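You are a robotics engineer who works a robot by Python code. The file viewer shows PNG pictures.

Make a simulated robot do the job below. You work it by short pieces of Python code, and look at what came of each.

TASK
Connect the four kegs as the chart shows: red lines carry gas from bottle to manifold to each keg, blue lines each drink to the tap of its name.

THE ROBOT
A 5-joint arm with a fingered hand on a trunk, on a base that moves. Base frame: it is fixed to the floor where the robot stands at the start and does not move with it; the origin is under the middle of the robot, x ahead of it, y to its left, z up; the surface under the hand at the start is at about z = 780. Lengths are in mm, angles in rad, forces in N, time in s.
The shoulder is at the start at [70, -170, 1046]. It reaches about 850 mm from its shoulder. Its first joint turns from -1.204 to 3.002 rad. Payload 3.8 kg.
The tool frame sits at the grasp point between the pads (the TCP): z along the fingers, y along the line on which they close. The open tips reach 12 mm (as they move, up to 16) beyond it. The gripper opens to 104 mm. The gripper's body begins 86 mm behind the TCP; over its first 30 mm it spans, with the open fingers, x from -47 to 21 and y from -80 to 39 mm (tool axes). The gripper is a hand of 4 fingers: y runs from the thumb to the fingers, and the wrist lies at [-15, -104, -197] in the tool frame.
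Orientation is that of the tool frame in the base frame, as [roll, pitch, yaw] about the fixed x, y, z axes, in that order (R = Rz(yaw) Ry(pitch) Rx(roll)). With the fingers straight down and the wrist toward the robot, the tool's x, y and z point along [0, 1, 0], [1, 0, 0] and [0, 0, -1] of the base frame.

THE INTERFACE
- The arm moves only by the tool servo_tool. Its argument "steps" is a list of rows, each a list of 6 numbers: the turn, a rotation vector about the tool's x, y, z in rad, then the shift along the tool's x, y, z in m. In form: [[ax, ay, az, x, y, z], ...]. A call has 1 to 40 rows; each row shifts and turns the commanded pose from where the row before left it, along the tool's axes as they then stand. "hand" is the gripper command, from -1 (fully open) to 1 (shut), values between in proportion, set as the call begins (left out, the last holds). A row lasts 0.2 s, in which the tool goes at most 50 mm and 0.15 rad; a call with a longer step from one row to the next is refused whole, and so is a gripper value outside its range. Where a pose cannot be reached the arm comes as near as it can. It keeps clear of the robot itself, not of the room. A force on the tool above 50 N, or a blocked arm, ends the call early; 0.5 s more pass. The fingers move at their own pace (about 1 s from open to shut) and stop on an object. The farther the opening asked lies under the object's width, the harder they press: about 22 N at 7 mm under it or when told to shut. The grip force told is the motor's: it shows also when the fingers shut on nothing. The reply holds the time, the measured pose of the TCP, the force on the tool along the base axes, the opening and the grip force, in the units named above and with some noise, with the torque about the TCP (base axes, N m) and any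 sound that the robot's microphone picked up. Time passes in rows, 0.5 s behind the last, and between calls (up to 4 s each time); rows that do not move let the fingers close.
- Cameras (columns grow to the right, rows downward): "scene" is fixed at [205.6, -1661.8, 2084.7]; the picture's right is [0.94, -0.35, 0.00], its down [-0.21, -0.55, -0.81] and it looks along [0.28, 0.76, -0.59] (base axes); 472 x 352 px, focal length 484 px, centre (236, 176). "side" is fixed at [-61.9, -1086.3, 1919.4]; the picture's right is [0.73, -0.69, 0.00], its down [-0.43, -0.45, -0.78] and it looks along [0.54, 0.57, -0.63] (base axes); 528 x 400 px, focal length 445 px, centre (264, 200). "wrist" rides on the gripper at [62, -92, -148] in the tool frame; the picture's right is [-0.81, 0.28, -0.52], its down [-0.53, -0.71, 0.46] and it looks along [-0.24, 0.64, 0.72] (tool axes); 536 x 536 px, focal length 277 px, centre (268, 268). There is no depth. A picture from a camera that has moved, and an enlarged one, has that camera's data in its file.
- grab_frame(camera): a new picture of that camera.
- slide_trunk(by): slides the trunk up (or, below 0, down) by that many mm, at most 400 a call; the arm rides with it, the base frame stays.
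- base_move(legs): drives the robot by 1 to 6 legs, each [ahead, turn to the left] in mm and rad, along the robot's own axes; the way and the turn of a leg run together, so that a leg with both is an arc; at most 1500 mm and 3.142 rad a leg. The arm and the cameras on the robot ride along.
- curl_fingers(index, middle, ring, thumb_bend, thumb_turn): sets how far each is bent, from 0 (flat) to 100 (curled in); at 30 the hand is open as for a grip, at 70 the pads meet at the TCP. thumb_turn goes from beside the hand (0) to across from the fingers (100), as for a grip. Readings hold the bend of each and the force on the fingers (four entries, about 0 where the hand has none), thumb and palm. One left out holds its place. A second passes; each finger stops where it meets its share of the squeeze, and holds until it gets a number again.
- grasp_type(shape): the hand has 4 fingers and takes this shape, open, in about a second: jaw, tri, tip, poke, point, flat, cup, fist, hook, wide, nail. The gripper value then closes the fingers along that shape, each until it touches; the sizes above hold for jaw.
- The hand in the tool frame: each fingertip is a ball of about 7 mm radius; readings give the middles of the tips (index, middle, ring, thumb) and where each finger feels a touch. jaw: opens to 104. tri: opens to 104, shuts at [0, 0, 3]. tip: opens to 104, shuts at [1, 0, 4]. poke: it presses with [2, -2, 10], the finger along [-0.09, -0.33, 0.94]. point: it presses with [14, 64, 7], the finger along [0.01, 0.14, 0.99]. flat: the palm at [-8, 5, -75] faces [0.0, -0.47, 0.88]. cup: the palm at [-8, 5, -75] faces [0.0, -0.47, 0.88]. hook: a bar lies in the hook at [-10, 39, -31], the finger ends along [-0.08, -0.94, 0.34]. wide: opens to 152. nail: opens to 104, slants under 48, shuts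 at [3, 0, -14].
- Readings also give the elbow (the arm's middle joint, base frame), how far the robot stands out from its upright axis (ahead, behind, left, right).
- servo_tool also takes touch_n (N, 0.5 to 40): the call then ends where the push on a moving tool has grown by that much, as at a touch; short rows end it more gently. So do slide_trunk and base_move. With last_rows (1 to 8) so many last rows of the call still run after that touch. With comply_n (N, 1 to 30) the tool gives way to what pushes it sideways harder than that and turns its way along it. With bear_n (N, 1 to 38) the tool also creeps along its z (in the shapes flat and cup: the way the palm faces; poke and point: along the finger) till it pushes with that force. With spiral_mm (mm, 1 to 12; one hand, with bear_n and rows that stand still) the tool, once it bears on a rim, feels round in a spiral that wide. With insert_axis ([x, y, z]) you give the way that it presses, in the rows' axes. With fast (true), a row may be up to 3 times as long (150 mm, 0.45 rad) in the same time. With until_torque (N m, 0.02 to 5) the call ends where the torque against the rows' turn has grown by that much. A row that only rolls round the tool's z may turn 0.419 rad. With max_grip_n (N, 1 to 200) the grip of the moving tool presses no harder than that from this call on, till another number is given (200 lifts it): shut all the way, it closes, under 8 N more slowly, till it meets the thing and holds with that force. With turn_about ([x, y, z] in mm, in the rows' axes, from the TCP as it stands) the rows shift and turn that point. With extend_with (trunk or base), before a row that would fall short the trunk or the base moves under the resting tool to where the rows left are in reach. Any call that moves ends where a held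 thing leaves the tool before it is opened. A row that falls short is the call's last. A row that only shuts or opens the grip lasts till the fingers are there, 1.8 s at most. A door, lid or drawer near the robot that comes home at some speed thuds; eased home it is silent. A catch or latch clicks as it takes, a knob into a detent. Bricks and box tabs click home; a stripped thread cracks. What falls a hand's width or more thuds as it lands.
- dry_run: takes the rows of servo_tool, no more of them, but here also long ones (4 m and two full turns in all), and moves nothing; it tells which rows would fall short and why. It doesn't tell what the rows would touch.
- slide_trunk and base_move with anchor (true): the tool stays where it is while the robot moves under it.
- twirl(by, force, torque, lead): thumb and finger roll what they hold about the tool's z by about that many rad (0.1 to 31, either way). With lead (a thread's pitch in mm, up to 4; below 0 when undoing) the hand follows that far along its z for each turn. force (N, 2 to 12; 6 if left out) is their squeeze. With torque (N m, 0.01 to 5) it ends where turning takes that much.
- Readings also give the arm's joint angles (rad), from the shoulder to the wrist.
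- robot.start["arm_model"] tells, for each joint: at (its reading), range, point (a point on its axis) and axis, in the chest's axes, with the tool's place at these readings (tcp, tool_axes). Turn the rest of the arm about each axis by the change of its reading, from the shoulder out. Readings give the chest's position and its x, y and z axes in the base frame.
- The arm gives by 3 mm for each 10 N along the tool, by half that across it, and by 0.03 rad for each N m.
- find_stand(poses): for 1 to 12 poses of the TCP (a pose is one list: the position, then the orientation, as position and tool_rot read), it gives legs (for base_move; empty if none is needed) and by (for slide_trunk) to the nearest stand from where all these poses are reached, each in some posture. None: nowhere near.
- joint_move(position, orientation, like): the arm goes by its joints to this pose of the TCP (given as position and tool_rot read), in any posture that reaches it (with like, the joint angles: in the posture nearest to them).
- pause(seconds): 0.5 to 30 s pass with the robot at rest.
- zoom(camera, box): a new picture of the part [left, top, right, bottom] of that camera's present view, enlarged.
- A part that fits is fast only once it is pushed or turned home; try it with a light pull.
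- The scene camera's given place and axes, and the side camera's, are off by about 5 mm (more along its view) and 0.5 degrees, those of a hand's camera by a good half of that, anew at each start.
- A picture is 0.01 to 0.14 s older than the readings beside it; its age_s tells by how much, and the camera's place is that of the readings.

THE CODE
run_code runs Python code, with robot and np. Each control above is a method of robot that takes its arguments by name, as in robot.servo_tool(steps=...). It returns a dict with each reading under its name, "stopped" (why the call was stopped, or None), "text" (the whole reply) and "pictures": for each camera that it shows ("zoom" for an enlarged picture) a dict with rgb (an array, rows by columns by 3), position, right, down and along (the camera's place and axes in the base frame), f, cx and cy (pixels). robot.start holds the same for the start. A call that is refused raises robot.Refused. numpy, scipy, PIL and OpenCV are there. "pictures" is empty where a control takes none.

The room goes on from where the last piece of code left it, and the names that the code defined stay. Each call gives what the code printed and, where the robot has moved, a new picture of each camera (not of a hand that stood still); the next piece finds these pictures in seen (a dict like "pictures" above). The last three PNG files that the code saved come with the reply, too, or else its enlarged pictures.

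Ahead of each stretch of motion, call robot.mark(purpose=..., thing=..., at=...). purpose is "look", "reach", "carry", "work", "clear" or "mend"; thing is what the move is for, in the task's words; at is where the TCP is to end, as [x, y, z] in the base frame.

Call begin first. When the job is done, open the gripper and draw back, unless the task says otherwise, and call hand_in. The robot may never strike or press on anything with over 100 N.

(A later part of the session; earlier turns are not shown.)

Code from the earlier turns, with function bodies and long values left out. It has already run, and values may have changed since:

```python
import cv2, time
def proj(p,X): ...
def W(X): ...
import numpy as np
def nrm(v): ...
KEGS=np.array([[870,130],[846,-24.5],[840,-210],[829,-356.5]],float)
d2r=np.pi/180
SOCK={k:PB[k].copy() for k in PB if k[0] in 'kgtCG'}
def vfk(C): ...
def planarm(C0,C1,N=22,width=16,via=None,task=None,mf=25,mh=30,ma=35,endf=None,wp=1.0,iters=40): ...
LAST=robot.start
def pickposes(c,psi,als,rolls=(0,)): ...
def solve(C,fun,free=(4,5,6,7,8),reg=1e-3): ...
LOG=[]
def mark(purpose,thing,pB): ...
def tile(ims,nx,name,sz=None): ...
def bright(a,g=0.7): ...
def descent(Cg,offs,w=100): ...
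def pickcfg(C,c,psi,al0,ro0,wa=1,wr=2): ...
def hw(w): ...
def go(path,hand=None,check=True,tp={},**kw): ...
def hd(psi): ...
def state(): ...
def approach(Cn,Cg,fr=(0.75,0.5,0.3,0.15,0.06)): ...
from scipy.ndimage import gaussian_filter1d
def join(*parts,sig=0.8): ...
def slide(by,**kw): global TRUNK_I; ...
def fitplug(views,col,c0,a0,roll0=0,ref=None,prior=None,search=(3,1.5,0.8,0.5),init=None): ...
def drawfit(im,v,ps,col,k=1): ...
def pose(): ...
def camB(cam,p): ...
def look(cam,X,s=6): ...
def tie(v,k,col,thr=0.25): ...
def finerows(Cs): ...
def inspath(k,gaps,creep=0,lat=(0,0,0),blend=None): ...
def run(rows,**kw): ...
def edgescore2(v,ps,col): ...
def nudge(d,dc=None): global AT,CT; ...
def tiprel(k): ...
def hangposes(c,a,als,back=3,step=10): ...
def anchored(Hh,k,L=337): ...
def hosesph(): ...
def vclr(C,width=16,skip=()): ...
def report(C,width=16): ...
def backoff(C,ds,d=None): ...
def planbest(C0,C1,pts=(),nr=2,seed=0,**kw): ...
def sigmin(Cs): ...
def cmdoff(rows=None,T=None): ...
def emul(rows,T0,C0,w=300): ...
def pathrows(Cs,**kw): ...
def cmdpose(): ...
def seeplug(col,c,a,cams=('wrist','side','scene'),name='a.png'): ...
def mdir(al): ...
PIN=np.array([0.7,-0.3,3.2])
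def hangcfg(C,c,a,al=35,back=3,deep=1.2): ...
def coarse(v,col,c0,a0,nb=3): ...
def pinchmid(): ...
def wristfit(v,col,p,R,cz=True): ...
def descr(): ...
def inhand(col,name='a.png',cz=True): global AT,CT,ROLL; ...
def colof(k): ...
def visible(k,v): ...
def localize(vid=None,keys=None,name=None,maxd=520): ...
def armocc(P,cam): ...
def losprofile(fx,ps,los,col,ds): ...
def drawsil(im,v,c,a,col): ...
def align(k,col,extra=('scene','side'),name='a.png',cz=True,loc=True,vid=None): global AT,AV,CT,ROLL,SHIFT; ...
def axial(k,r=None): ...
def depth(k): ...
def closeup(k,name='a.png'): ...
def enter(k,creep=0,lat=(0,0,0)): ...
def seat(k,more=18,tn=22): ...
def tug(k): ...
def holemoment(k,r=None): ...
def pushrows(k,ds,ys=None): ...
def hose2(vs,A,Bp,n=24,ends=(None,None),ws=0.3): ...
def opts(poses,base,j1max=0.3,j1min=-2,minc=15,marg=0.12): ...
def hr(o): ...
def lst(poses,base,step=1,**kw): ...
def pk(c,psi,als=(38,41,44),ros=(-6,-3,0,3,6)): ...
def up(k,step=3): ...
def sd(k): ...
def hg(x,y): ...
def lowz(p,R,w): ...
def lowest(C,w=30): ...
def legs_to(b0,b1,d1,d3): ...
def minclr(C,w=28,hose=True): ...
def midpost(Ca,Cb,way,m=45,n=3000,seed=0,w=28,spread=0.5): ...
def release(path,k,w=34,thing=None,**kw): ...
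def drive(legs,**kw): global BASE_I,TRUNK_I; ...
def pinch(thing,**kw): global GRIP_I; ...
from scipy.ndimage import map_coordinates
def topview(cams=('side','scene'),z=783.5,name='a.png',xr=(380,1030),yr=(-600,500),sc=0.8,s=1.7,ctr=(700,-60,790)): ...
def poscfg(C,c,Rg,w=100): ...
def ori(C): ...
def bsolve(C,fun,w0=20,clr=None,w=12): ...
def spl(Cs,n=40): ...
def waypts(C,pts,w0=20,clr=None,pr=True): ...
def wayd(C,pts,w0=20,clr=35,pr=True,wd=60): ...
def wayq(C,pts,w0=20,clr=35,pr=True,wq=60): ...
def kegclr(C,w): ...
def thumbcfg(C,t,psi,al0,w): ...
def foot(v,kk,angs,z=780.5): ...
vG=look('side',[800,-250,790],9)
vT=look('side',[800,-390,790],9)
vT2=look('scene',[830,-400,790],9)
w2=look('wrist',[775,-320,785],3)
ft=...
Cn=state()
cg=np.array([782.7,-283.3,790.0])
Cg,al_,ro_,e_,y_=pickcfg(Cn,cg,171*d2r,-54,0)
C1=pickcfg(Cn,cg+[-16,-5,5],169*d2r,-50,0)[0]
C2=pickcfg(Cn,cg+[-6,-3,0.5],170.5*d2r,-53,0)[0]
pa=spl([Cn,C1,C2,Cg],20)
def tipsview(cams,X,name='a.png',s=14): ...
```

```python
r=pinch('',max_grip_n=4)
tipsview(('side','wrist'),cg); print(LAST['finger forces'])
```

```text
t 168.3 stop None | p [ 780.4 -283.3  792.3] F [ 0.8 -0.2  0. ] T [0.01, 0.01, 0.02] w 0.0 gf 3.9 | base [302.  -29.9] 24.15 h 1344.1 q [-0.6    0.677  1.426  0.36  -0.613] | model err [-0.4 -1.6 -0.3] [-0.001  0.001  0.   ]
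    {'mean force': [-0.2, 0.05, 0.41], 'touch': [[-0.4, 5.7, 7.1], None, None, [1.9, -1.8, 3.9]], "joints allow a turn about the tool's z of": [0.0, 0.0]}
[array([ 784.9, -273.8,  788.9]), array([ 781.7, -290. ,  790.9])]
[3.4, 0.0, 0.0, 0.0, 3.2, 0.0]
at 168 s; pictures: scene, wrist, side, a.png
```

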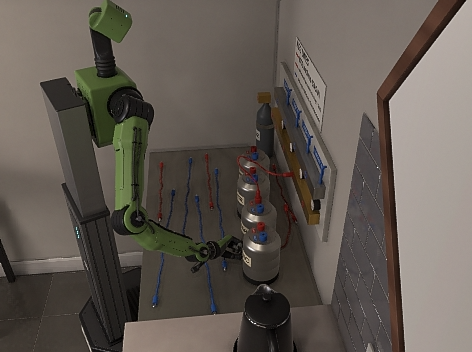

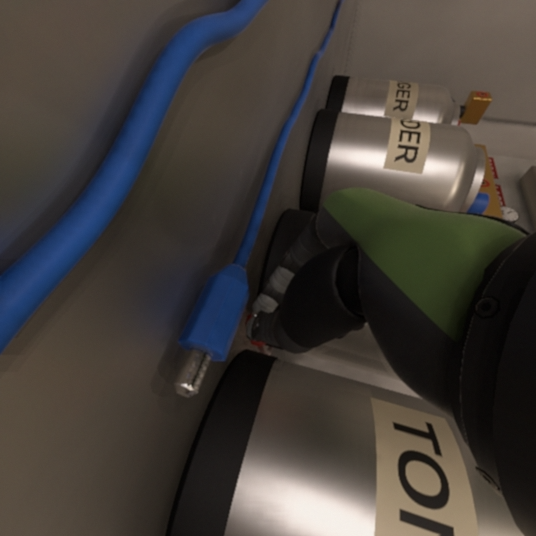

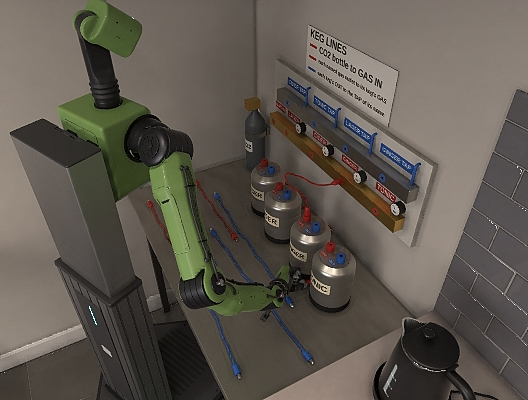

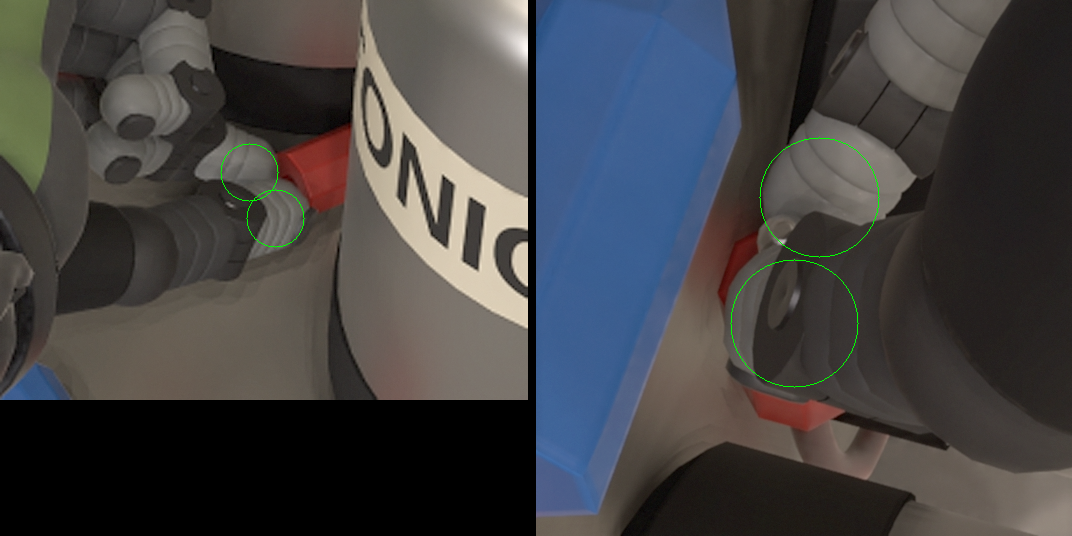

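```python
Cn=state(); C=Cn; Wd=[C]
for c_,ps_,al0 in [((760,-279.5,790),168,-50),((738,-275,792),163,-45),((712,-263,802),155,-38),((688,-245,803),145,-30),((668,-215,798),130,-20),((655,-175,790),118,-10)]:
    C,al_,ro_,e_,y_=pickcfg(C,np.array(c_,float),ps_*d2r,al0,0); Wd.append(C)
pa=spl(Wd,40); print(report(pa,8))
mark('mend','fallen red line',vfk(pa[-1])[0][0])
r=go(pa,tp=dict(v=14,w=0.07,dq=0.1))
p,R=pose()
tile([bright(look('wrist',p,3)['rgb']),bright(look('side',[720,-240,790],5)['rgb']),bright(look('scene',[800,-200,790],3)['rgb'])],3,'a.png')
```

```text
fing 2@4 hand 19@0 arm 79@0 body 392@0 self 145@39 cam 90@0 hose 158@16 jlim 0.34
t 173.0 stop None | p [ 656.  -174.4  793.1] F [-0.9  0.1 -0.7] T [0.0, 0.02, 0.0] w 0.0 gf 4.5 | base [301.9 -29.8] 24.15 h 1344.1 q [-0.695  0.417  2.046 -0.71   0.25 ] | model err [-0.  -0.5  0.7] [-0.002  0.001  0.003]
    {"joints allow a turn about the tool's z of": [0.0, 0.0]}
   rows 21 miss [ 0.6  0.6 -0.2] [-0.05 -0.03  0.19] dq [-0.1    0.001 -0.001 -0.004  0.005 -0.   ]
at 173 s; pictures: scene, wrist, side, a.png
```

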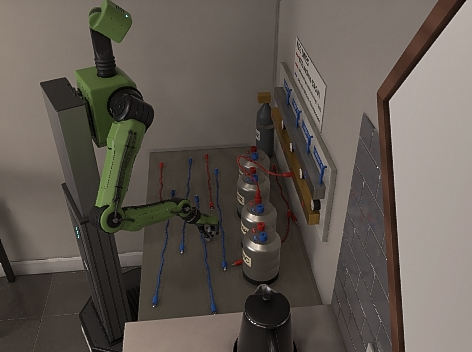

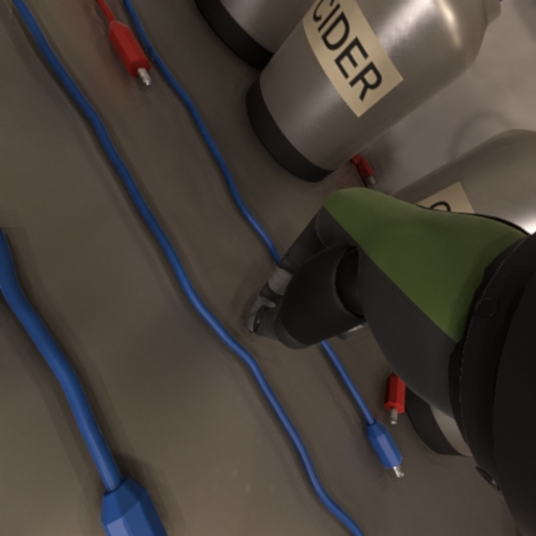

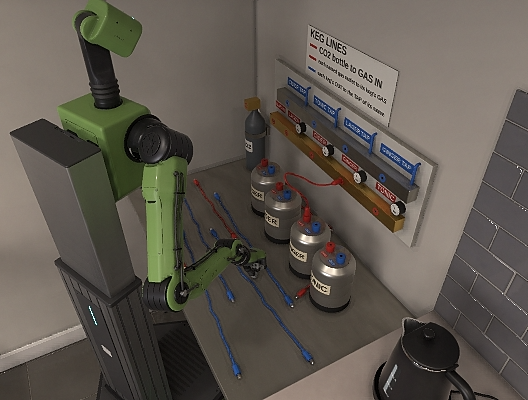

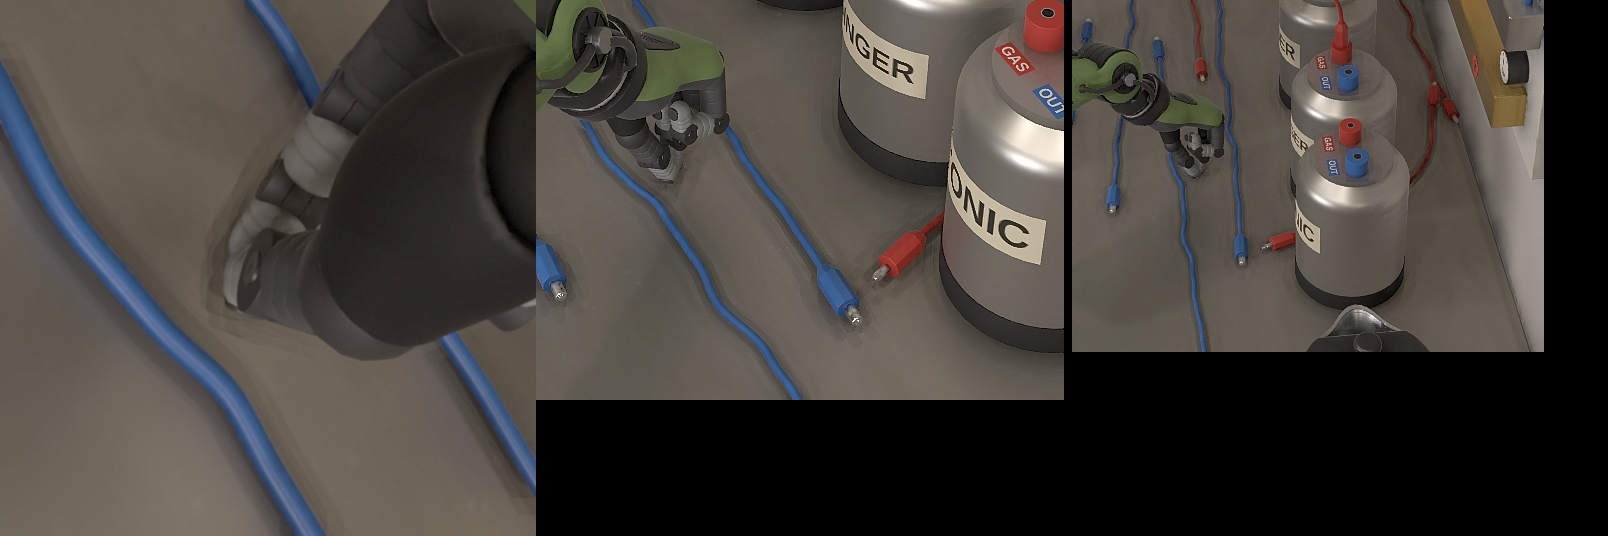

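```python
c5,a5=seeplug('r',[750,-305,789],hd(195*d2r))
Cn=state(); psi5=np.degrees(np.arctan2(a5[1],a5[0]))%360
Cs0=np.r_[Cn[:4],-0.7,0.8,1.6,0.2,-0.3]
for ps_ in (170,175,180,185,190):
    for al0,ro0 in ((-30,0),(-50,0)):
        cc=c5-3*a5; cc[2]=789.3
        C,al_,ro_,e_,y_=pickcfg(Cs0,cc,ps_*d2r,al0,ro0)
        print(ps_,'al %.0f ro %.0f e %.1f'%(al_,ro_,e_),np.round(kegclr(C,28),1),C[4:].round(2),report(C,28)[:40])
for ps_ in (175,185,195): print(ps_); lst(pickposes(cc,ps_*d2r,(-45,-35,-25,-15),(0,)),Cn[:3])
```

```text
plug at [ 754.3 -309.2  788.3] axis [-0.94 -0.34 -0.01] heading -160.1 dip 0.6 mask fit [ 754.2 -309.   788. ]
170 al -50 ro -0 e 0.1 [8.5 1.5] [-0.7   0.78  1.48  0.31 -0.44] fing 1@0 hand 42@0 arm 100@0 body 392@0 
170 al -50 ro -0 e 0.0 [8.5 1.4] [-0.7   0.77  1.48  0.31 -0.44] fing 1@0 hand 42@0 arm 100@0 body 392@0 
175 al -58 ro 1 e 0.1 [6.8 1. ] [-0.68  0.73  1.4   0.46 -0.61] fing 0@0 hand 23@0 arm 83@0 body 392@0 s
175 al -58 ro 0 e 0.0 [6.8 1.2] [-0.67  0.73  1.38  0.48 -0.6 ] fing 1@0 hand 20@0 arm 80@0 body 392@0 s
180 al -69 ro 9 e 0.5 [ 5.5 -1.5] [-0.64  0.68  1.31  0.58 -0.9 ] fing -2@0 hand 3@0 arm 63@0 body 392@0 s
180 al -71 ro 7 e 0.4 [ 5.4 -6.7] [-0.62  0.66  1.25  0.67 -0.92] fing -1@0 hand -7@0 arm 52@0 body 392@0 
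185 al -71 ro 31 e 1.2 [  5.7 -16.3] [-0.7   0.69  1.47  0.27 -1.25] fing -17@0 hand 2@0 arm 83@0 body 392@0 
185 al -72 ro 31 e 1.2 [  5.6 -16.7] [-0.69  0.69  1.45  0.3  -1.26] fing -17@0 hand 1@0 arm 80@0 body 392@0 
190 al -68 ro 46 e 0.9 [  6.4 -25.2] [-0.71  0.69  1.58  0.01 -1.46] fing -26@0 hand -4@0 arm 98@0 body 392@0
190 al -69 ro 46 e 1.0 [  6.4 -25.7] [-0.71  0.69  1.57  0.04 -1.48] fing -26@0 hand -5@0 arm 95@0 body 392@0
175
   (-45, 0) 1313 [-0.81  0.96  1.59  0.29 -0.27] arm 99 hand 52 fing 1 hose 177
   (-35, 0) 1292 [-0.89  1.16  1.68  0.23  0.  ] arm 72 hand 35 fing 1 hose 164
   (-25, 0) 1277 [-0.97  1.36  1.69  0.26  0.27] arm 46 hand 15 fing 1 hose 153
185
   (-45, 0) 1289 [-0.87  1.1   1.58  0.43 -0.26] arm 87 hand 45 fing 1 hose 183
   (-35, 0) 1277 [-0.95  1.27  1.64  0.39 -0.03] arm 60 hand 26 fing 1 hose 169
   (-25, 0) 1266 [-1.01  1.45  1.65  0.4   0.21] arm 34 hand 6 fing 1 hose 157
195
   (-45, 0) 1268 [-0.93  1.22  1.55  0.59 -0.27] arm 74 hand 35 fing 1 hose 189
   (-35, 0) 1262 [-0.99  1.38  1.59  0.54 -0.07] arm 47 hand 17 fing 1 hose 174
at 173 s; pictures: a.png
```

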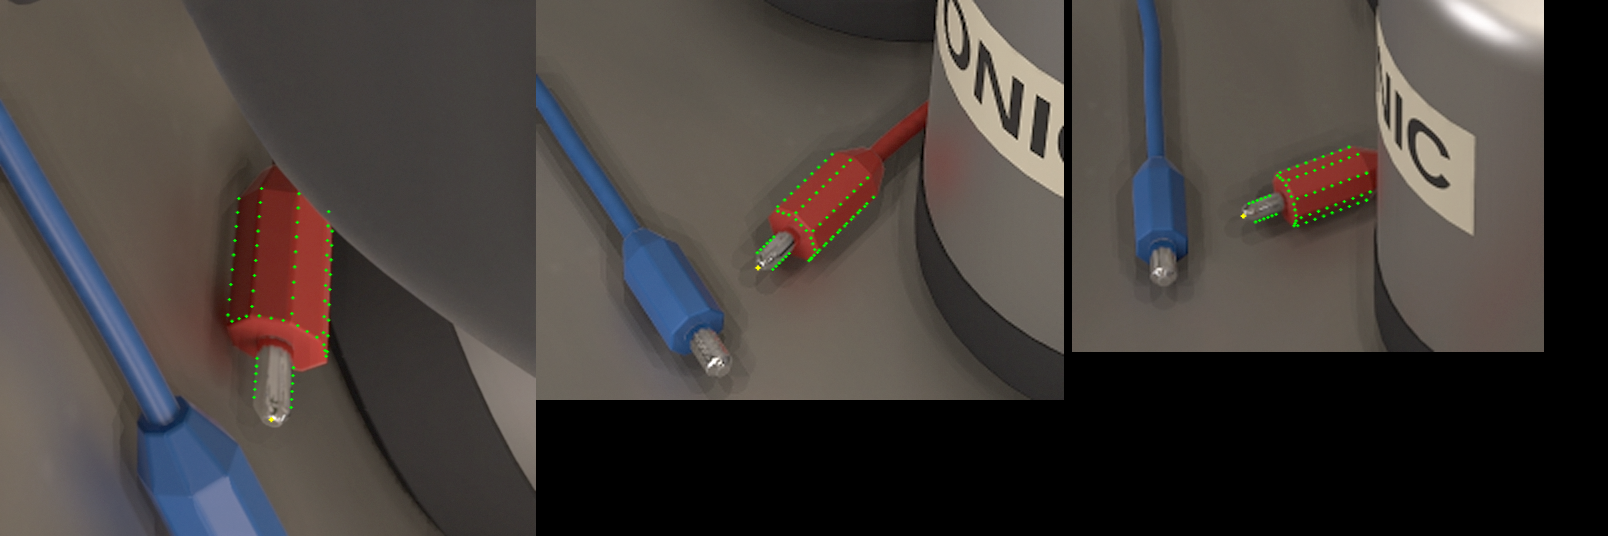

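```python
def silh(cam,kk,z,side):
    cp=camB(cam,robot.start['pictures'][cam])['position']; d=nrm(np.r_[KEGS[kk]-cp[:2],0]); n=np.array([-d[1],d[0],0])*side; D=np.linalg.norm(KEGS[kk]-cp[:2])
    ctr=np.r_[KEGS[kk],z]; v=look(cam,ctr+65*n,14 if cam!='wrist' else 5); g=cv2.GaussianBlur(v['rgb'].astype(np.float32),(0,0),0.8); rs=np.arange(60,70,0.05); pr=0
    for dz in np.linspace(-8,8,17):
        P=ctr+[0,0,dz]+rs[:,None]*(n*np.sqrt(1-(65/D)**2)-d*65/D); uv=proj(v,P)-0.5
        pr=pr+np.array([map_coordinates(g[...,c_],[uv[:,1],uv[:,0]],order=1) for c_ in range(3)])
    dd=np.linalg.norm(gaussian_filter1d(pr,3,axis=1,order=1),axis=0); return round(rs[dd[10:-10].argmax()+10],2),round(float(dd.max()),1)
for cam in ('side','scene'):
    for z in (792,820,915): print(cam,z,'Tonic',silh(cam,3,z,1),silh(cam,3,z,-1),'Ginger left',silh(cam,2,z,1))
print(np.linalg.norm(KEGS[2]-KEGS[3]),np.linalg.norm(SOCK['kGg']-SOCK['kTg']),np.linalg.norm(SOCK['kGo']-SOCK['kTo']))
tile([bright(look('wrist',[790,-290,800],3)['rgb'])],1,'a.png')
```

```text
side 792 Tonic (np.float64(66.05), 45.5) (np.float64(65.55), 57.0) Ginger left (np.float64(65.55), 42.7)
side 820 Tonic (np.float64(65.0), 77.1) (np.float64(65.3), 33.2) Ginger left (np.float64(64.45), 45.7)
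side 915 Tonic (np.float64(64.9), 54.8) (np.float64(64.65), 37.1) Ginger left (np.float64(64.45), 49.6)
scene 792 Tonic (np.float64(65.8), 46.8) (np.float64(65.7), 38.9) Ginger left (np.float64(65.8), 51.2)
scene 820 Tonic (np.float64(64.85), 66.2) (np.float64(65.35), 12.2) Ginger left (np.float64(64.3), 11.6)
scene 915 Tonic (np.float64(64.8), 64.8) (np.float64(64.9), 24.2) Ginger left (np.float64(64.45), 49.8)
147.28764958212494 147.27682942320493 147.2985401263488
at 173 s; pictures: a.png
```

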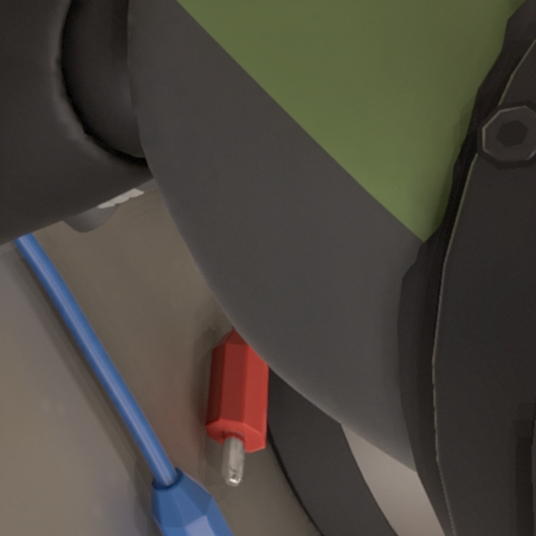

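```python
H3_=1278; Cn=state(); cc=c5-2*a5; cc[2]=789.0
Cg,al_,ro_,e_,y_=pickcfg(np.r_[Cn[:3],H3_,-0.85,1.1,1.55,0.5,-0.3],cc,193*d2r,-48,0); print(al_,ro_,kegclr(Cg,28),report(Cg,28))
Cf,al_,ro_,e_,y_=pickcfg(np.r_[Cn[:3],H3_,-0.85,0.8,1.9,0.1,1.5],np.array([665,-215,789.]),95*d2r,41,0); print(al_,ro_,Cf[4:].round(2),report(Cf,12))
Cp=descent(Cg,[np.array([-12,-3,26.])])[0]; Cph=Cp.copy(); Cph[3]=Cn[3]
up_=descent(Cn,[np.array([0,0,15.])])
p1=planarm(up_[0],Cph,width=28,mf=20,mh=30)[0]; pa=join(Cn,p1); print(report(pa[3:],28)); print(vfk(pa[::4])[0].round())
mark('mend','fallen red line',vfk(Cp)[0][0])
r=go(pa,hand=hw(29),max_grip_n=200)
if r and not r['stopped']: r=slide(H3_-state()[3])
c5,a5=seeplug('r',c5,a5,cams=('wrist','side'))
```

```text
-50.74662653394198 1.5495735771545986 (np.float64(1.4441183743630575), np.float64(0.5538417080093723)) fing 0@0 hand 43@0 arm 89@0 body 345@0 self 244@0 cam 90@0 hose 196@0 jlim 0.27
48.49082674845276 2.0887492546603834 [-0.92  0.96  1.72  0.32  1.74] fing 0@0 hand 29@0 arm 85@0 body 345@0 self 228@0 cam 90@0 hose 201@0 jlim 0.23
fing 8@45 hand 51@45 arm 107@40 body 392@0 self 155@0 cam 90@45 hose 150@36 jlim 0.23
[[ 656. -175.  793.]
 [ 663. -181.  807.]
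 [ 672. -188.  813.]
 [ 680. -197.  815.]
 [ 689. -206.  818.]
 [ 696. -215.  821.]
 [ 704. -225.  825.]
 [ 711. -237.  830.]
 [ 717. -249.  836.]
 [ 724. -262.  845.]
 [ 730. -278.  855.]
 [ 736. -294.  868.]
 [ 742. -312.  884.]]
t 176.2 stop None | p [ 740.6 -311.7  882.9] F [ 0.3 -0.4  0.1] T [-0.01, -0.03, -0.02] w 28.2 gf 0.1 | base [302.2 -30. ] 24.15 h 1343.7 q [-0.92   1.194  1.44   0.857 -0.367] | model err [-1.  -0.2 -0.3] [ 0.    -0.001  0.001]
    {"joints allow a turn about the tool's z of": [0.0, -0.175]}
   rows 14 miss [-1.6  0.5 -1. ] [ 0.15 -0.06  0.13] dq [-0.647 -0.001 -0.002 -0.001  0.005 -0.002]
t 177.5 stop None | p [ 742.3 -312.   816.5] F [ 0.1  0.  -0.2] T [0.02, 0.04, 0.03] w 28.2 gf 0.1 | base [300.3 -30.4] 24.15 h 1277.7 q [-0.918  1.194  1.438  0.855 -0.365] | model err [ 1.5  0.7 -0.6] [ 0.002 -0.001 -0.   ]
plug at [ 754.8 -309.1  787.7] axis [-0.951 -0.31  -0.017] heading -161.9 dip 0.9 mask fit [ 754.2 -308.7  787.7]
at 178 s; pictures: scene, wrist, side, a.png
```

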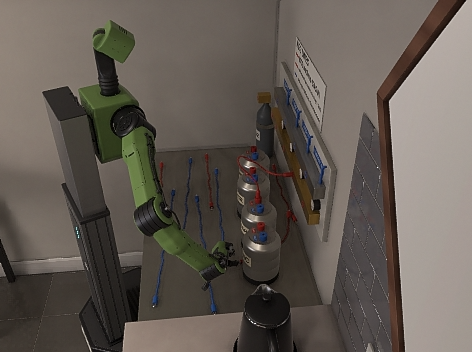

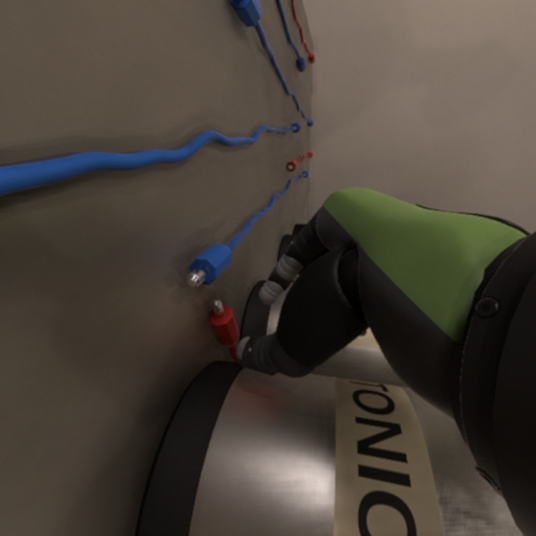

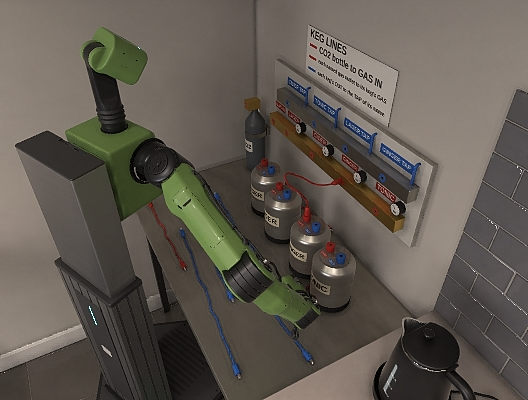

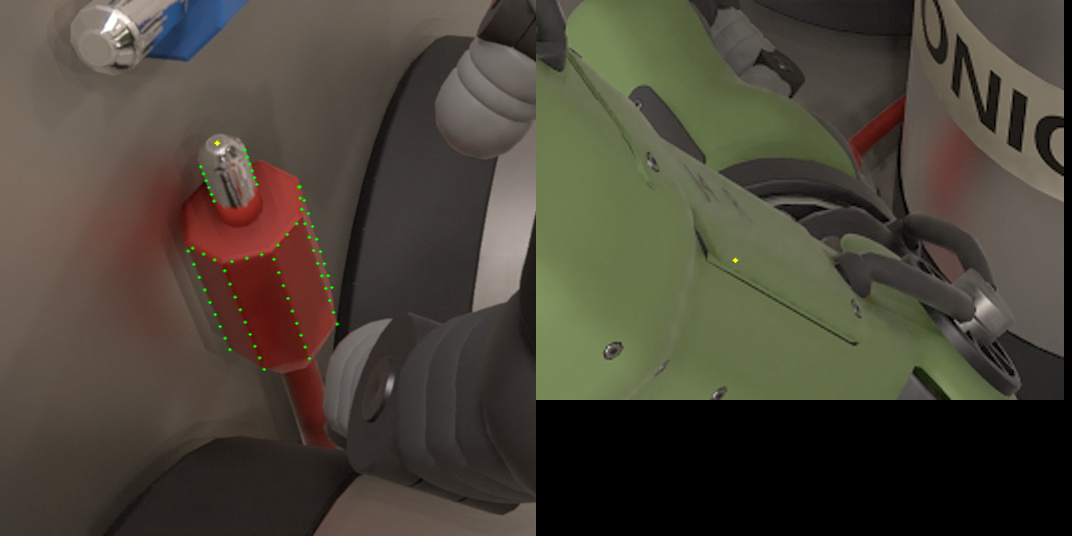

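```python
Cn=state(); cc=c5-1*a5+1.0*hd(103*d2r); cc[2]=788.2
Cg,al_,ro_,e_,y_=pickcfg(Cn,cc,193*d2r,-50,0,wr=6); print(al_,ro_,kegclr(Cg,28))
pa=join(approach(Cn,Cg),sig=0.3)
mark('mend','fallen red line',vfk(Cg)[0][0])
r=go(pa,tp=dict(v=9,w=0.06),touch_n=4)
r=pinch('',max_grip_n=8)
p,R=pose(); print((p+R@PIN).round(1)); tipsview(('wrist',),cc)
```

```text
-53.65847461070461 0.28151440899219116 (np.float64(2.3334949775232445), np.float64(0.25722479440571533))
t 179.3 stop None | p [ 752.6 -307.   791.7] F [-0.  -0.2 -0.5] T [0.0, 0.03, 0.0] w 28.2 gf 0.0 | base [301.3 -29.2] 24.15 h 1278.2 q [-0.859  1.068  1.501  0.628 -0.445] | model err [ 0.6 -1.1  0.4] [ 0.002 -0.001  0.002]
    {"joints allow a turn about the tool's z of": [0.0, 0.0]}
   rows 6 miss [-0.8  1.   1. ] [ 0.31  0.16 -0.01] dq [ 0.914 -0.001 -0.002  0.003 -0.002  0.003]
t 180.4 stop None | p [ 752.6 -307.1  791.6] F [ 1.  -0.7  0.2] T [0.01, -0.02, 0.0] w 13.0 gf 7.9 | base [301.6 -29.2] 24.15 h 1278.2 q [-0.859  1.068  1.501  0.63  -0.445] | model err [ 0.4 -1.6 -0. ] [-0.     0.001 -0.   ]
    {'mean force': [0.06, 0.15, 0.02], 'touch': [[1.0, 7.0, 4.8], None, None, [0.5, -9.6, 1.8]], "joints allow a turn about the tool's z of": [0.0, 0.0]}
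[ 754.5 -306.6  789.1]
[array([ 752.3, -295.3,  788.7]), array([ 758.8, -320.4,  790.4])]
at 180 s; pictures: scene, wrist, side, a.png
```

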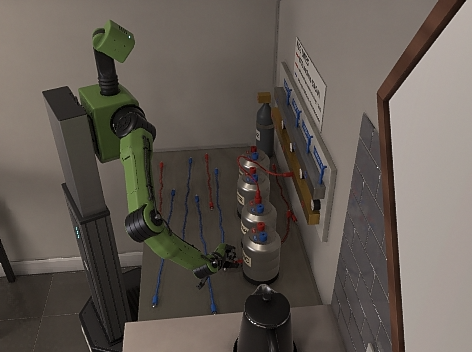

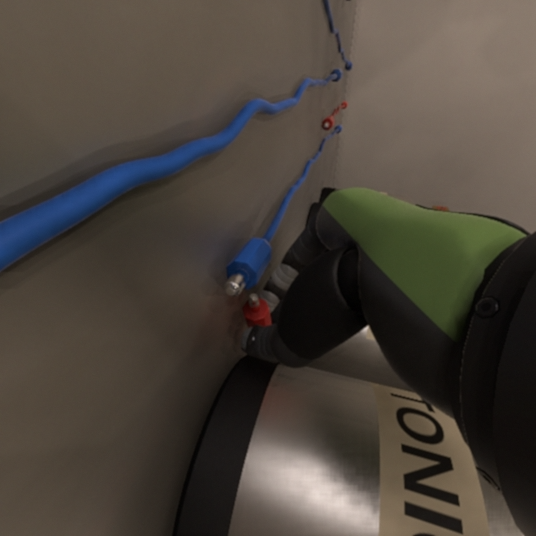

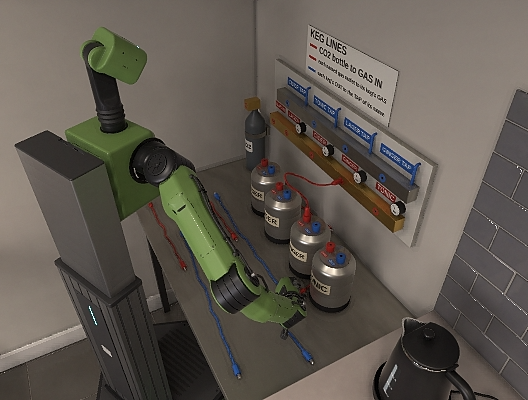

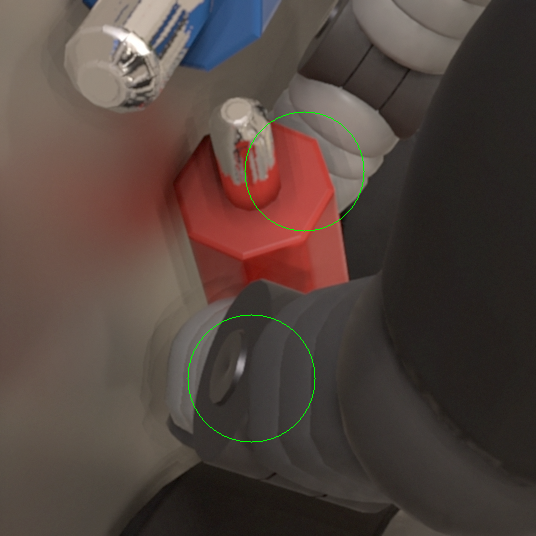

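```python
Cn=state(); C=Cn; Wd=[C]
for c_,ps_,al0,wr in [((738,-295,799),183,-50,1),((712,-268,805),172,-42,1),((684,-244,803),160,-32,1),((664,-228,792),150,-20,2),((660,-220,788.8),138,0,6),((660,-210,788.8),122,15,6),((660,-200,788.8),106,30,6),((660,-190,788.6),92,42,6)]:
    C,al_,ro_,e_,y_=pickcfg(C,np.array(c_,float),ps_*d2r,al0,0,wr=wr); Wd.append(C); print(c_,ori(C),C[4:].round(2),report(C,12))
```

```text
(738, -295, 799) psi 183 al -34 ro -16 [-0.89  1.15  1.51  0.71  0.05] fing 8@0 hand 44@0 arm 85@0 body 345@0 self 248@0 cam 90@0 hose 179@0 jlim 0.26
(712, -268, 805) psi 172 al -14 ro -18 [-0.97  1.27  1.64  0.59  0.43] fing 13@0 hand 44@0 arm 65@0 body 345@0 self 260@0 cam 90@0 hose 158@0 jlim 0.18
(684, -244, 803) psi 160 al -27 ro 10 [-0.98  1.14  2.2  -0.54  0.17] fing 12@0 hand 75@0 arm 144@0 body 345@0 self 248@0 cam 90@0 hose 168@0 jlim 0.17
(664, -228, 792) psi 150 al -17 ro 2 [-0.99  1.09  2.17 -0.43  0.4 ] fing 3@0 hand 80@0 arm 147@0 body 345@0 self 243@0 cam 90@0 hose 175@0 jlim 0.16
(660, -220, 788.8) psi 138 al -11 ro -1 [-0.96  1.02  2.17 -0.47  0.58] fing 1@0 hand 75@0 arm 152@0 body 345@0 self 236@0 cam 90@0 hose 174@0 jlim 0.19
(660, -210, 788.8) psi 122 al 5 ro -3 [-0.97  1.06  2.12 -0.37  1.  ] fing 1@0 hand 65@0 arm 139@0 body 345@0 self 240@0 cam 90@0 hose 172@0 jlim 0.18
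(660, -200, 788.8) psi 106 al 25 ro -1 [-0.97  1.06  2.   -0.14  1.43] fing 1@0 hand 62@0 arm 126@0 body 345@0 self 240@0 cam 90@0 hose 177@0 jlim 0.18
(660, -190, 788.6) psi 92 al 50 ro 0 [-0.9   0.86  1.77  0.28  1.69] fing -0@0 hand 26@0 arm 77@0 body 345@0 self 216@0 cam 90@0 hose 202@0 jlim 0.25
at 180 s; pictures: none, as the robot has not moved
```

```python
def flatcfg(C,c,al0,ro0=0):
    """pinch at c with this slant and roll; the heading comes as it may"""
    def f(p,R):
        a=hd(np.arctan2(R[1,1],R[0,1])+np.pi/2)
        return np.r_[10*(p+R@PIN-c),5*(np.arctan2(R[:,2]@a,R[:,0]@a)/d2r-al0),5*(-np.arcsin(R[2,1])/d2r-ro0)]
    return solve(C,f)[0]
C=Cn; Wd=[C]
for c_,al0 in [((738,-295,799),-50),((712,-268,805),-43),((686,-245,803),-35),((665,-230,791),-26),((661,-222,789.3),-12),((660,-212,789.2),6),((660,-202,789),24),((660,-192,788.6),42)]:
    C=flatcfg(C,np.array(c_,float),al0); Wd.append(C); print(c_,ori(C),C[4:].round(2),report(C,12))
pa=spl(Wd,60); print(report(pa,12))
mark('mend','fallen red line',vfk(pa[-1])[0][0])
r=go(pa,tp=dict(v=14,w=0.085,dq=0.1))
p,R=pose(); print(ori(state()),(p+R@PIN).round(1))
tile([bright(look('wrist',p,4)['rgb']),bright(look('side',[700,-230,790],5)['rgb']),bright(look('scene',[800,-200,790],3)['rgb'])],3,'a.png')
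```

```text
(738, -295, 799) psi 199 al -50 ro -0 [-0.94  1.17  1.56  0.64 -0.42] fing 11@0 hand 53@0 arm 89@0 body 345@0 self 250@0 cam 90@0 hose 195@0 jlim 0.21
(712, -268, 805) psi 205 al -43 ro -0 [-1.04  1.3   1.7   0.56 -0.35] fing 17@0 hand 63@0 arm 75@0 body 345@0 self 263@0 cam 90@0 hose 195@0 jlim 0.11
(686, -245, 803) psi 205 al -35 ro -0 [-1.11  1.39  1.84  0.4  -0.24] fing 15@0 hand 76@0 arm 77@0 body 345@0 self 269@0 cam 90@0 hose 199@0 jlim 0.05
(665, -230, 791) psi 181 al -26 ro -0 [-1.07  1.23  2.02  0.01  0.02] fing 3@0 hand 73@0 arm 119@0 body 345@0 self 257@0 cam 90@0 hose 199@0 jlim 0.08
(661, -222, 789.3) psi 137 al -12 ro -0 [-0.95  1.    2.18 -0.51  0.56] fing 1@0 hand 74@0 arm 154@0 body 345@0 self 234@0 cam 90@0 hose 173@0 jlim 0.20
(660, -212, 789.2) psi 110 al 6 ro -0 [-0.94  1.    2.17 -0.56  1.13] fing 1@0 hand 67@0 arm 150@0 body 345@0 self 233@0 cam 90@0 hose 175@0 jlim 0.21
(660, -202, 789) psi 106 al 24 ro 0 [-0.98  1.07  2.02 -0.18  1.43] fing 1@0 hand 63@0 arm 126@0 body 345@0 self 241@0 cam 90@0 hose 176@0 jlim 0.17
(660, -192, 788.6) psi 96 al 42 ro 0 [-0.93  0.93  1.86  0.13  1.62] fing 0@0 hand 39@0 arm 99@0 body 345@0 self 226@0 cam 90@0 hose 191@0 jlim 0.22
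fing -2@25 hand 32@0 arm 73@7 body 345@0 self 226@59 cam 90@0 hose 171@38 jlim 0.03
t 188.7 stop None | p [ 660.1 -194.   791.3] F [-0.5 -1.2  4.1] T [-0.01, 0.0, 0.03] w 7.0 gf 6.5 | base [301.2 -30.5] 24.14 h 1279.2 q [-0.932  0.935  1.855  0.133  1.616] | model err [-0.5  0.6 -0.8] [-0.    -0.001  0.001]
    {'touch': [[-0.3, 8.1, 5.9], None, None, [-0.5, -10.2, 5.3]], "joints allow a turn about the tool's z of": [0.175, 0.0]}
   rows 39 miss [-0.5  0.6  0.8] [ 0.08 -0.23  0.22] dq [ 1.12   0.001  0.    -0.001  0.004 -0.002]
psi 96 al 42 ro -0 [ 660.2 -191.6  789.2]
at 189 s; pictures: scene, wrist, side, a.png
```

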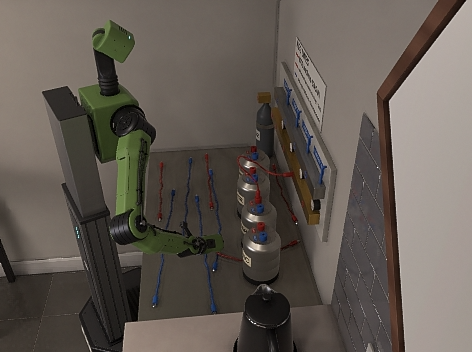

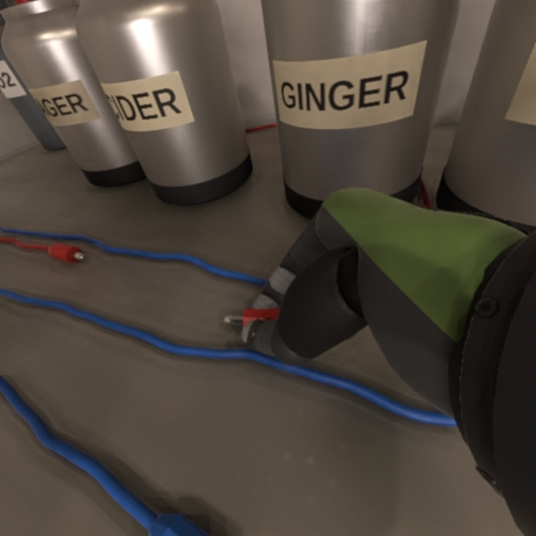

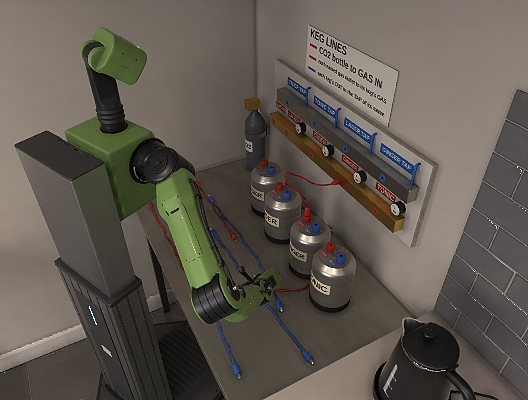

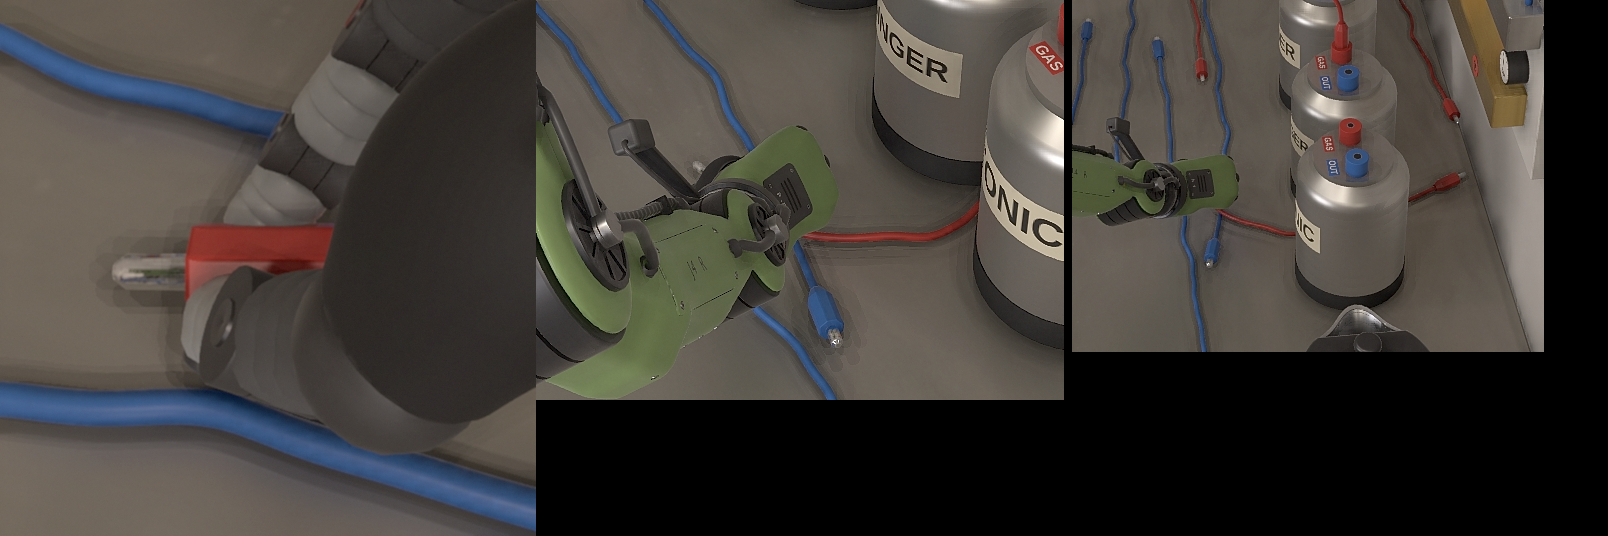

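```python
p,R=pose(); c6,a6=seeplug('r',[660,-198,788],hd(96*d2r),cams=('wrist',))
print('in tool',(R.T@(c6-p)).round(1),'pinch rel',((p+R@PIN-c6)@a6).round(1),(p+R@PIN-c6).round(1))
topview(name='b.png',s=2.5,ctr=(780,-200,790),xr=(560,1030),yr=(-480,60),sc=1.4)
```

```text
plug at [ 660.3 -195.6  789. ] axis [-0.238  0.969  0.07 ] heading 103.8 dip -4.0 mask fit [ 660.3 -195.9  789.4]
in tool [-2.3 -0.6  0.6] pinch rel 3.9 [-0.1  4.   0.1]
Traceback (most recent call last):
  File "code158", line 4, in <module>
    topview(name='b.png',s=2.5,ctr=(780,-200,790),xr=(560,1030),yr=(-480,60),sc=1.4)
    ~~~~~~~^^^^^^^^^^^^^^^^^^^^^^^^^^^^^^^^^^^^^^^^^^^^^^^^^^^^^^^^^^^^^^^^^^^^^^^^^
  File "code121", line 10, in topview
    r_=int((xr[1]-x)*sc); im[r_,::4]=255; cv2.putText(im,str(x),(2,r_-2),0,0.4,(255,255,0),1)
                          ~~^^^^^^^^
IndexError: index 882 is out of bounds for axis 0 with size 658
at 194 s; pictures: a.png
```

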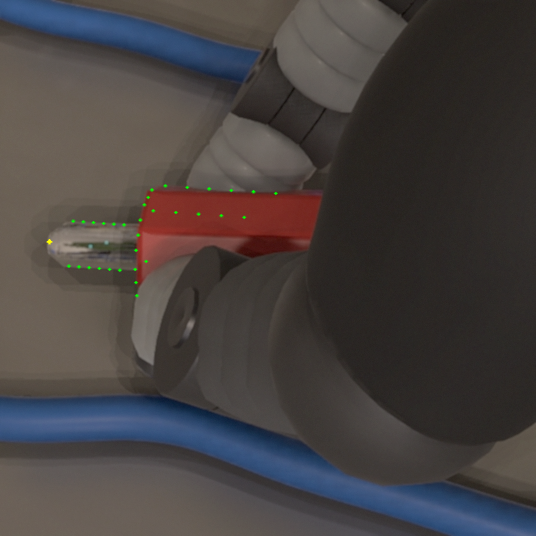

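```python
Cn=state(); cg=c6-4*a6; cg[2]=788.3
Cg,al_,ro_,e_,y_=pickcfg(Cn,cg,98*d2r,42,0,wr=6); print(al_,ro_)
mark('mend','fallen red line',vfk(Cg)[0][0])
rows=[[0.]*6]+pathrows(np.linspace(Cn,Cg,5),v=4,w=0.04,ease=(1,1))[0]
r=run(rows,hand=hw(21),max_grip_n=200)
c6,a6=seeplug('r',c6,a6,cams=('wrist',)); p,R=pose(); print(((p+R@PIN-c6)@a6).round(1),(p+R@PIN-c6).round(1))
```

```text
41.04028286510622 -0.04445208837581363
t 196.9 stop None | p [ 662.1 -200.5  791.3] F [0.3 0.4 2.9] T [-0.01, -0.01, 0.02] w 19.2 gf 2.7 | base [301.5 -30.3] 24.15 h 1279.2 q [-0.941  0.967  1.84   0.154  1.62 ] | model err [ 0.6  1.  -0.5] [-0.001 -0.     0.   ]
    {'touch': [[-1.0, 8.6, 4.6], None, None, [1.1, -11.1, 4.8]], "joints allow a turn about the tool's z of": [0.349, 0.0]}
plug at [ 661.4 -195.2  787.4] axis [-0.387  0.916  0.11 ] heading 112.9 dip -6.3 mask fit [ 661.2 -195.9  787.8]
-2.6 [-0.2 -3.2  1.8]
at 197 s; pictures: scene, wrist, side, a.png
```

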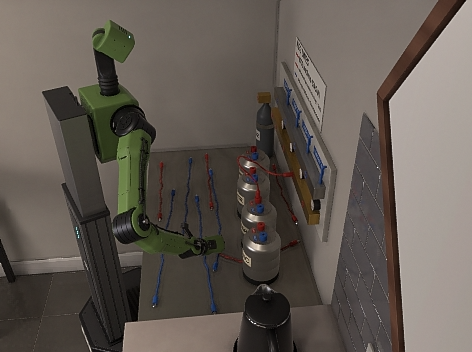

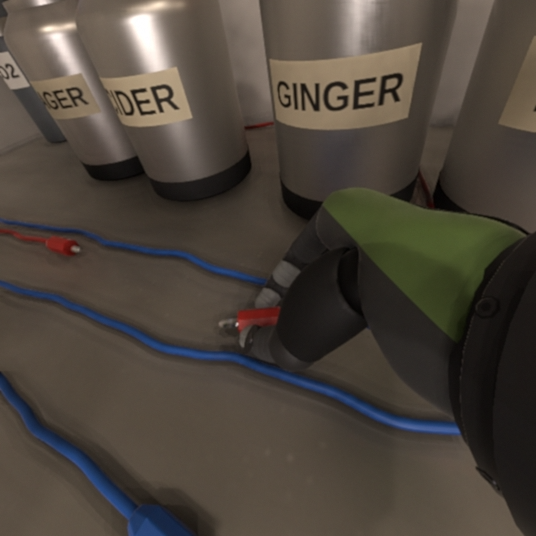

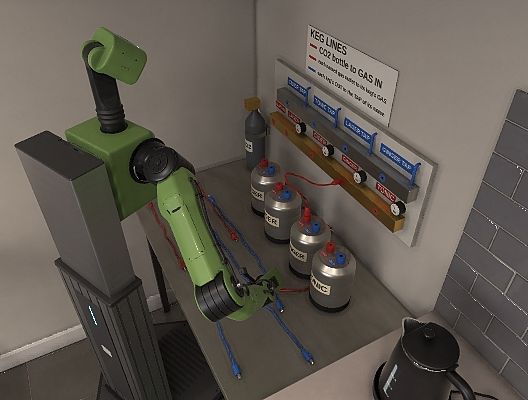

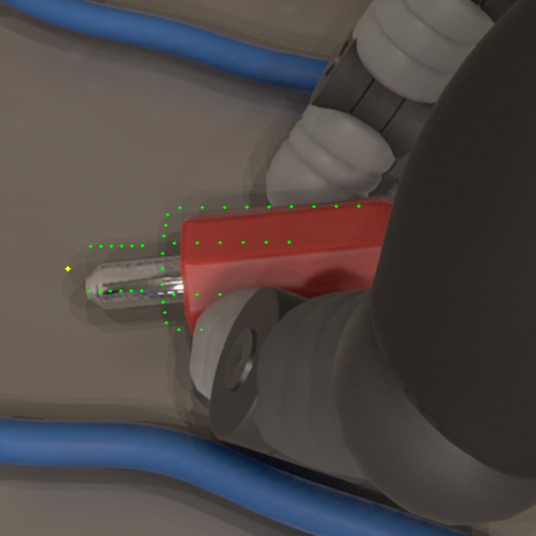

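```python
def flatplug(col,c,psi,cam='wrist',name='a.png',z=788.0):
    """a plug that lies on the table"""
    v=look(cam,c,5 if cam=='wrist' else 12); F=[]
    for dp in (-8,0,8):
        for ds in (-3,0,3):
            a=hd((psi+dp)*d2r); ps=fitplug([v],col,np.r_[c[:2],z]+ds*a,a,0,ref=np.array([0,0,1.]),search=(3,1.5,0.8),prior=[3,3,3,0.15,0.15,0.1])[0]; F.append((edgescore2(v,ps,col),ps))
    ps=max(F,key=lambda x:x[0])[1]; im=bright(v['rgb']); drawfit(im,v,ps,col); tile([im],1,name)
    los=nrm(ps[0]-v['position']); c1=ps[0]+los*(z-ps[0][2])/los[2]; t=ps[0]+25*ps[1]; lt=nrm(t-v['position']); t1=t+lt*(z-t[2])/lt[2]; a1=nrm(t1-c1)
    print('flat plug',c1.round(1),'heading %.1f'%np.degrees(np.arctan2(a1[1],a1[0])),'raw',ps[0].round(1),ps[1].round(2)); return c1,a1
c6,a6=flatplug('r',np.array([661.,-198,788]),122); p,R=pose(); print(((p+R@PIN-c6)@a6).round(1),(p+R@PIN-c6).round(1),LAST['finger forces'])
```

```text
flat plug [ 660.4 -198.5  788. ] heading 114.3 raw [ 661.  -198.   786.9] [-0.43  0.9   0.02]
-0.3 [0.8 0.1 1.2] [5.0, 0.0, 0.0, 0.1, 5.7, 0.1]
at 197 s; pictures: a.png
```

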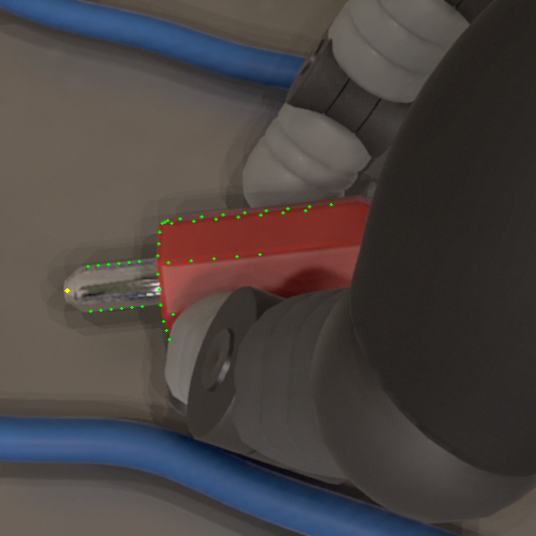

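```python
Cn=state(); cg=c6-5*a6; cg[2]=787.8
Cg,al_,ro_,e_,y_=pickcfg(Cn,cg,98*d2r,42,0,wr=6); print(al_,ro_)
mark('mend','fallen red line',vfk(Cg)[0][0])
rows=[[0.]*6]*2+pathrows(np.linspace(Cn,Cg,5),v=4,w=0.04,ease=(1,1))[0]
r=run(rows,hand=hw(27))
c6,a6=flatplug('r',c6,120); p,R=pose(); print(((p+R@PIN-c6)@a6).round(1),(p+R@PIN-c6).round(1),LAST['finger forces'])
```

```text
41.51332766920356 -0.02078845778899715
t 200.0 stop None | p [ 662.6 -204.6  791.3] F [-0.3  1.6  5.2] T [0.03, -0.08, 0.08] w 27.5 gf 0.2 | base [301.2 -29.6] 24.16 h 1279.0 q [-0.939  0.969  1.822  0.175  1.623] | model err [ 0.3 -0.1  0.9] [-0.001 -0.003  0.002]
    {'touch': [[-5.3, 19.0, 11.3], None, None, [-3.4, -22.9, 10.0]], "joints allow a turn about the tool's z of": [0.0, 0.0]}
flat plug [ 659.8 -200.3  788. ] heading 120.1 raw [ 661.7 -198.6  784.5] [-0.47  0.88 -0.05]
-2.9 [ 2.4 -2.   0.3] [4.5, 0.0, 0.0, 0.0, 0.5, 0.1]
at 200 s; pictures: scene, wrist, side, a.png
```

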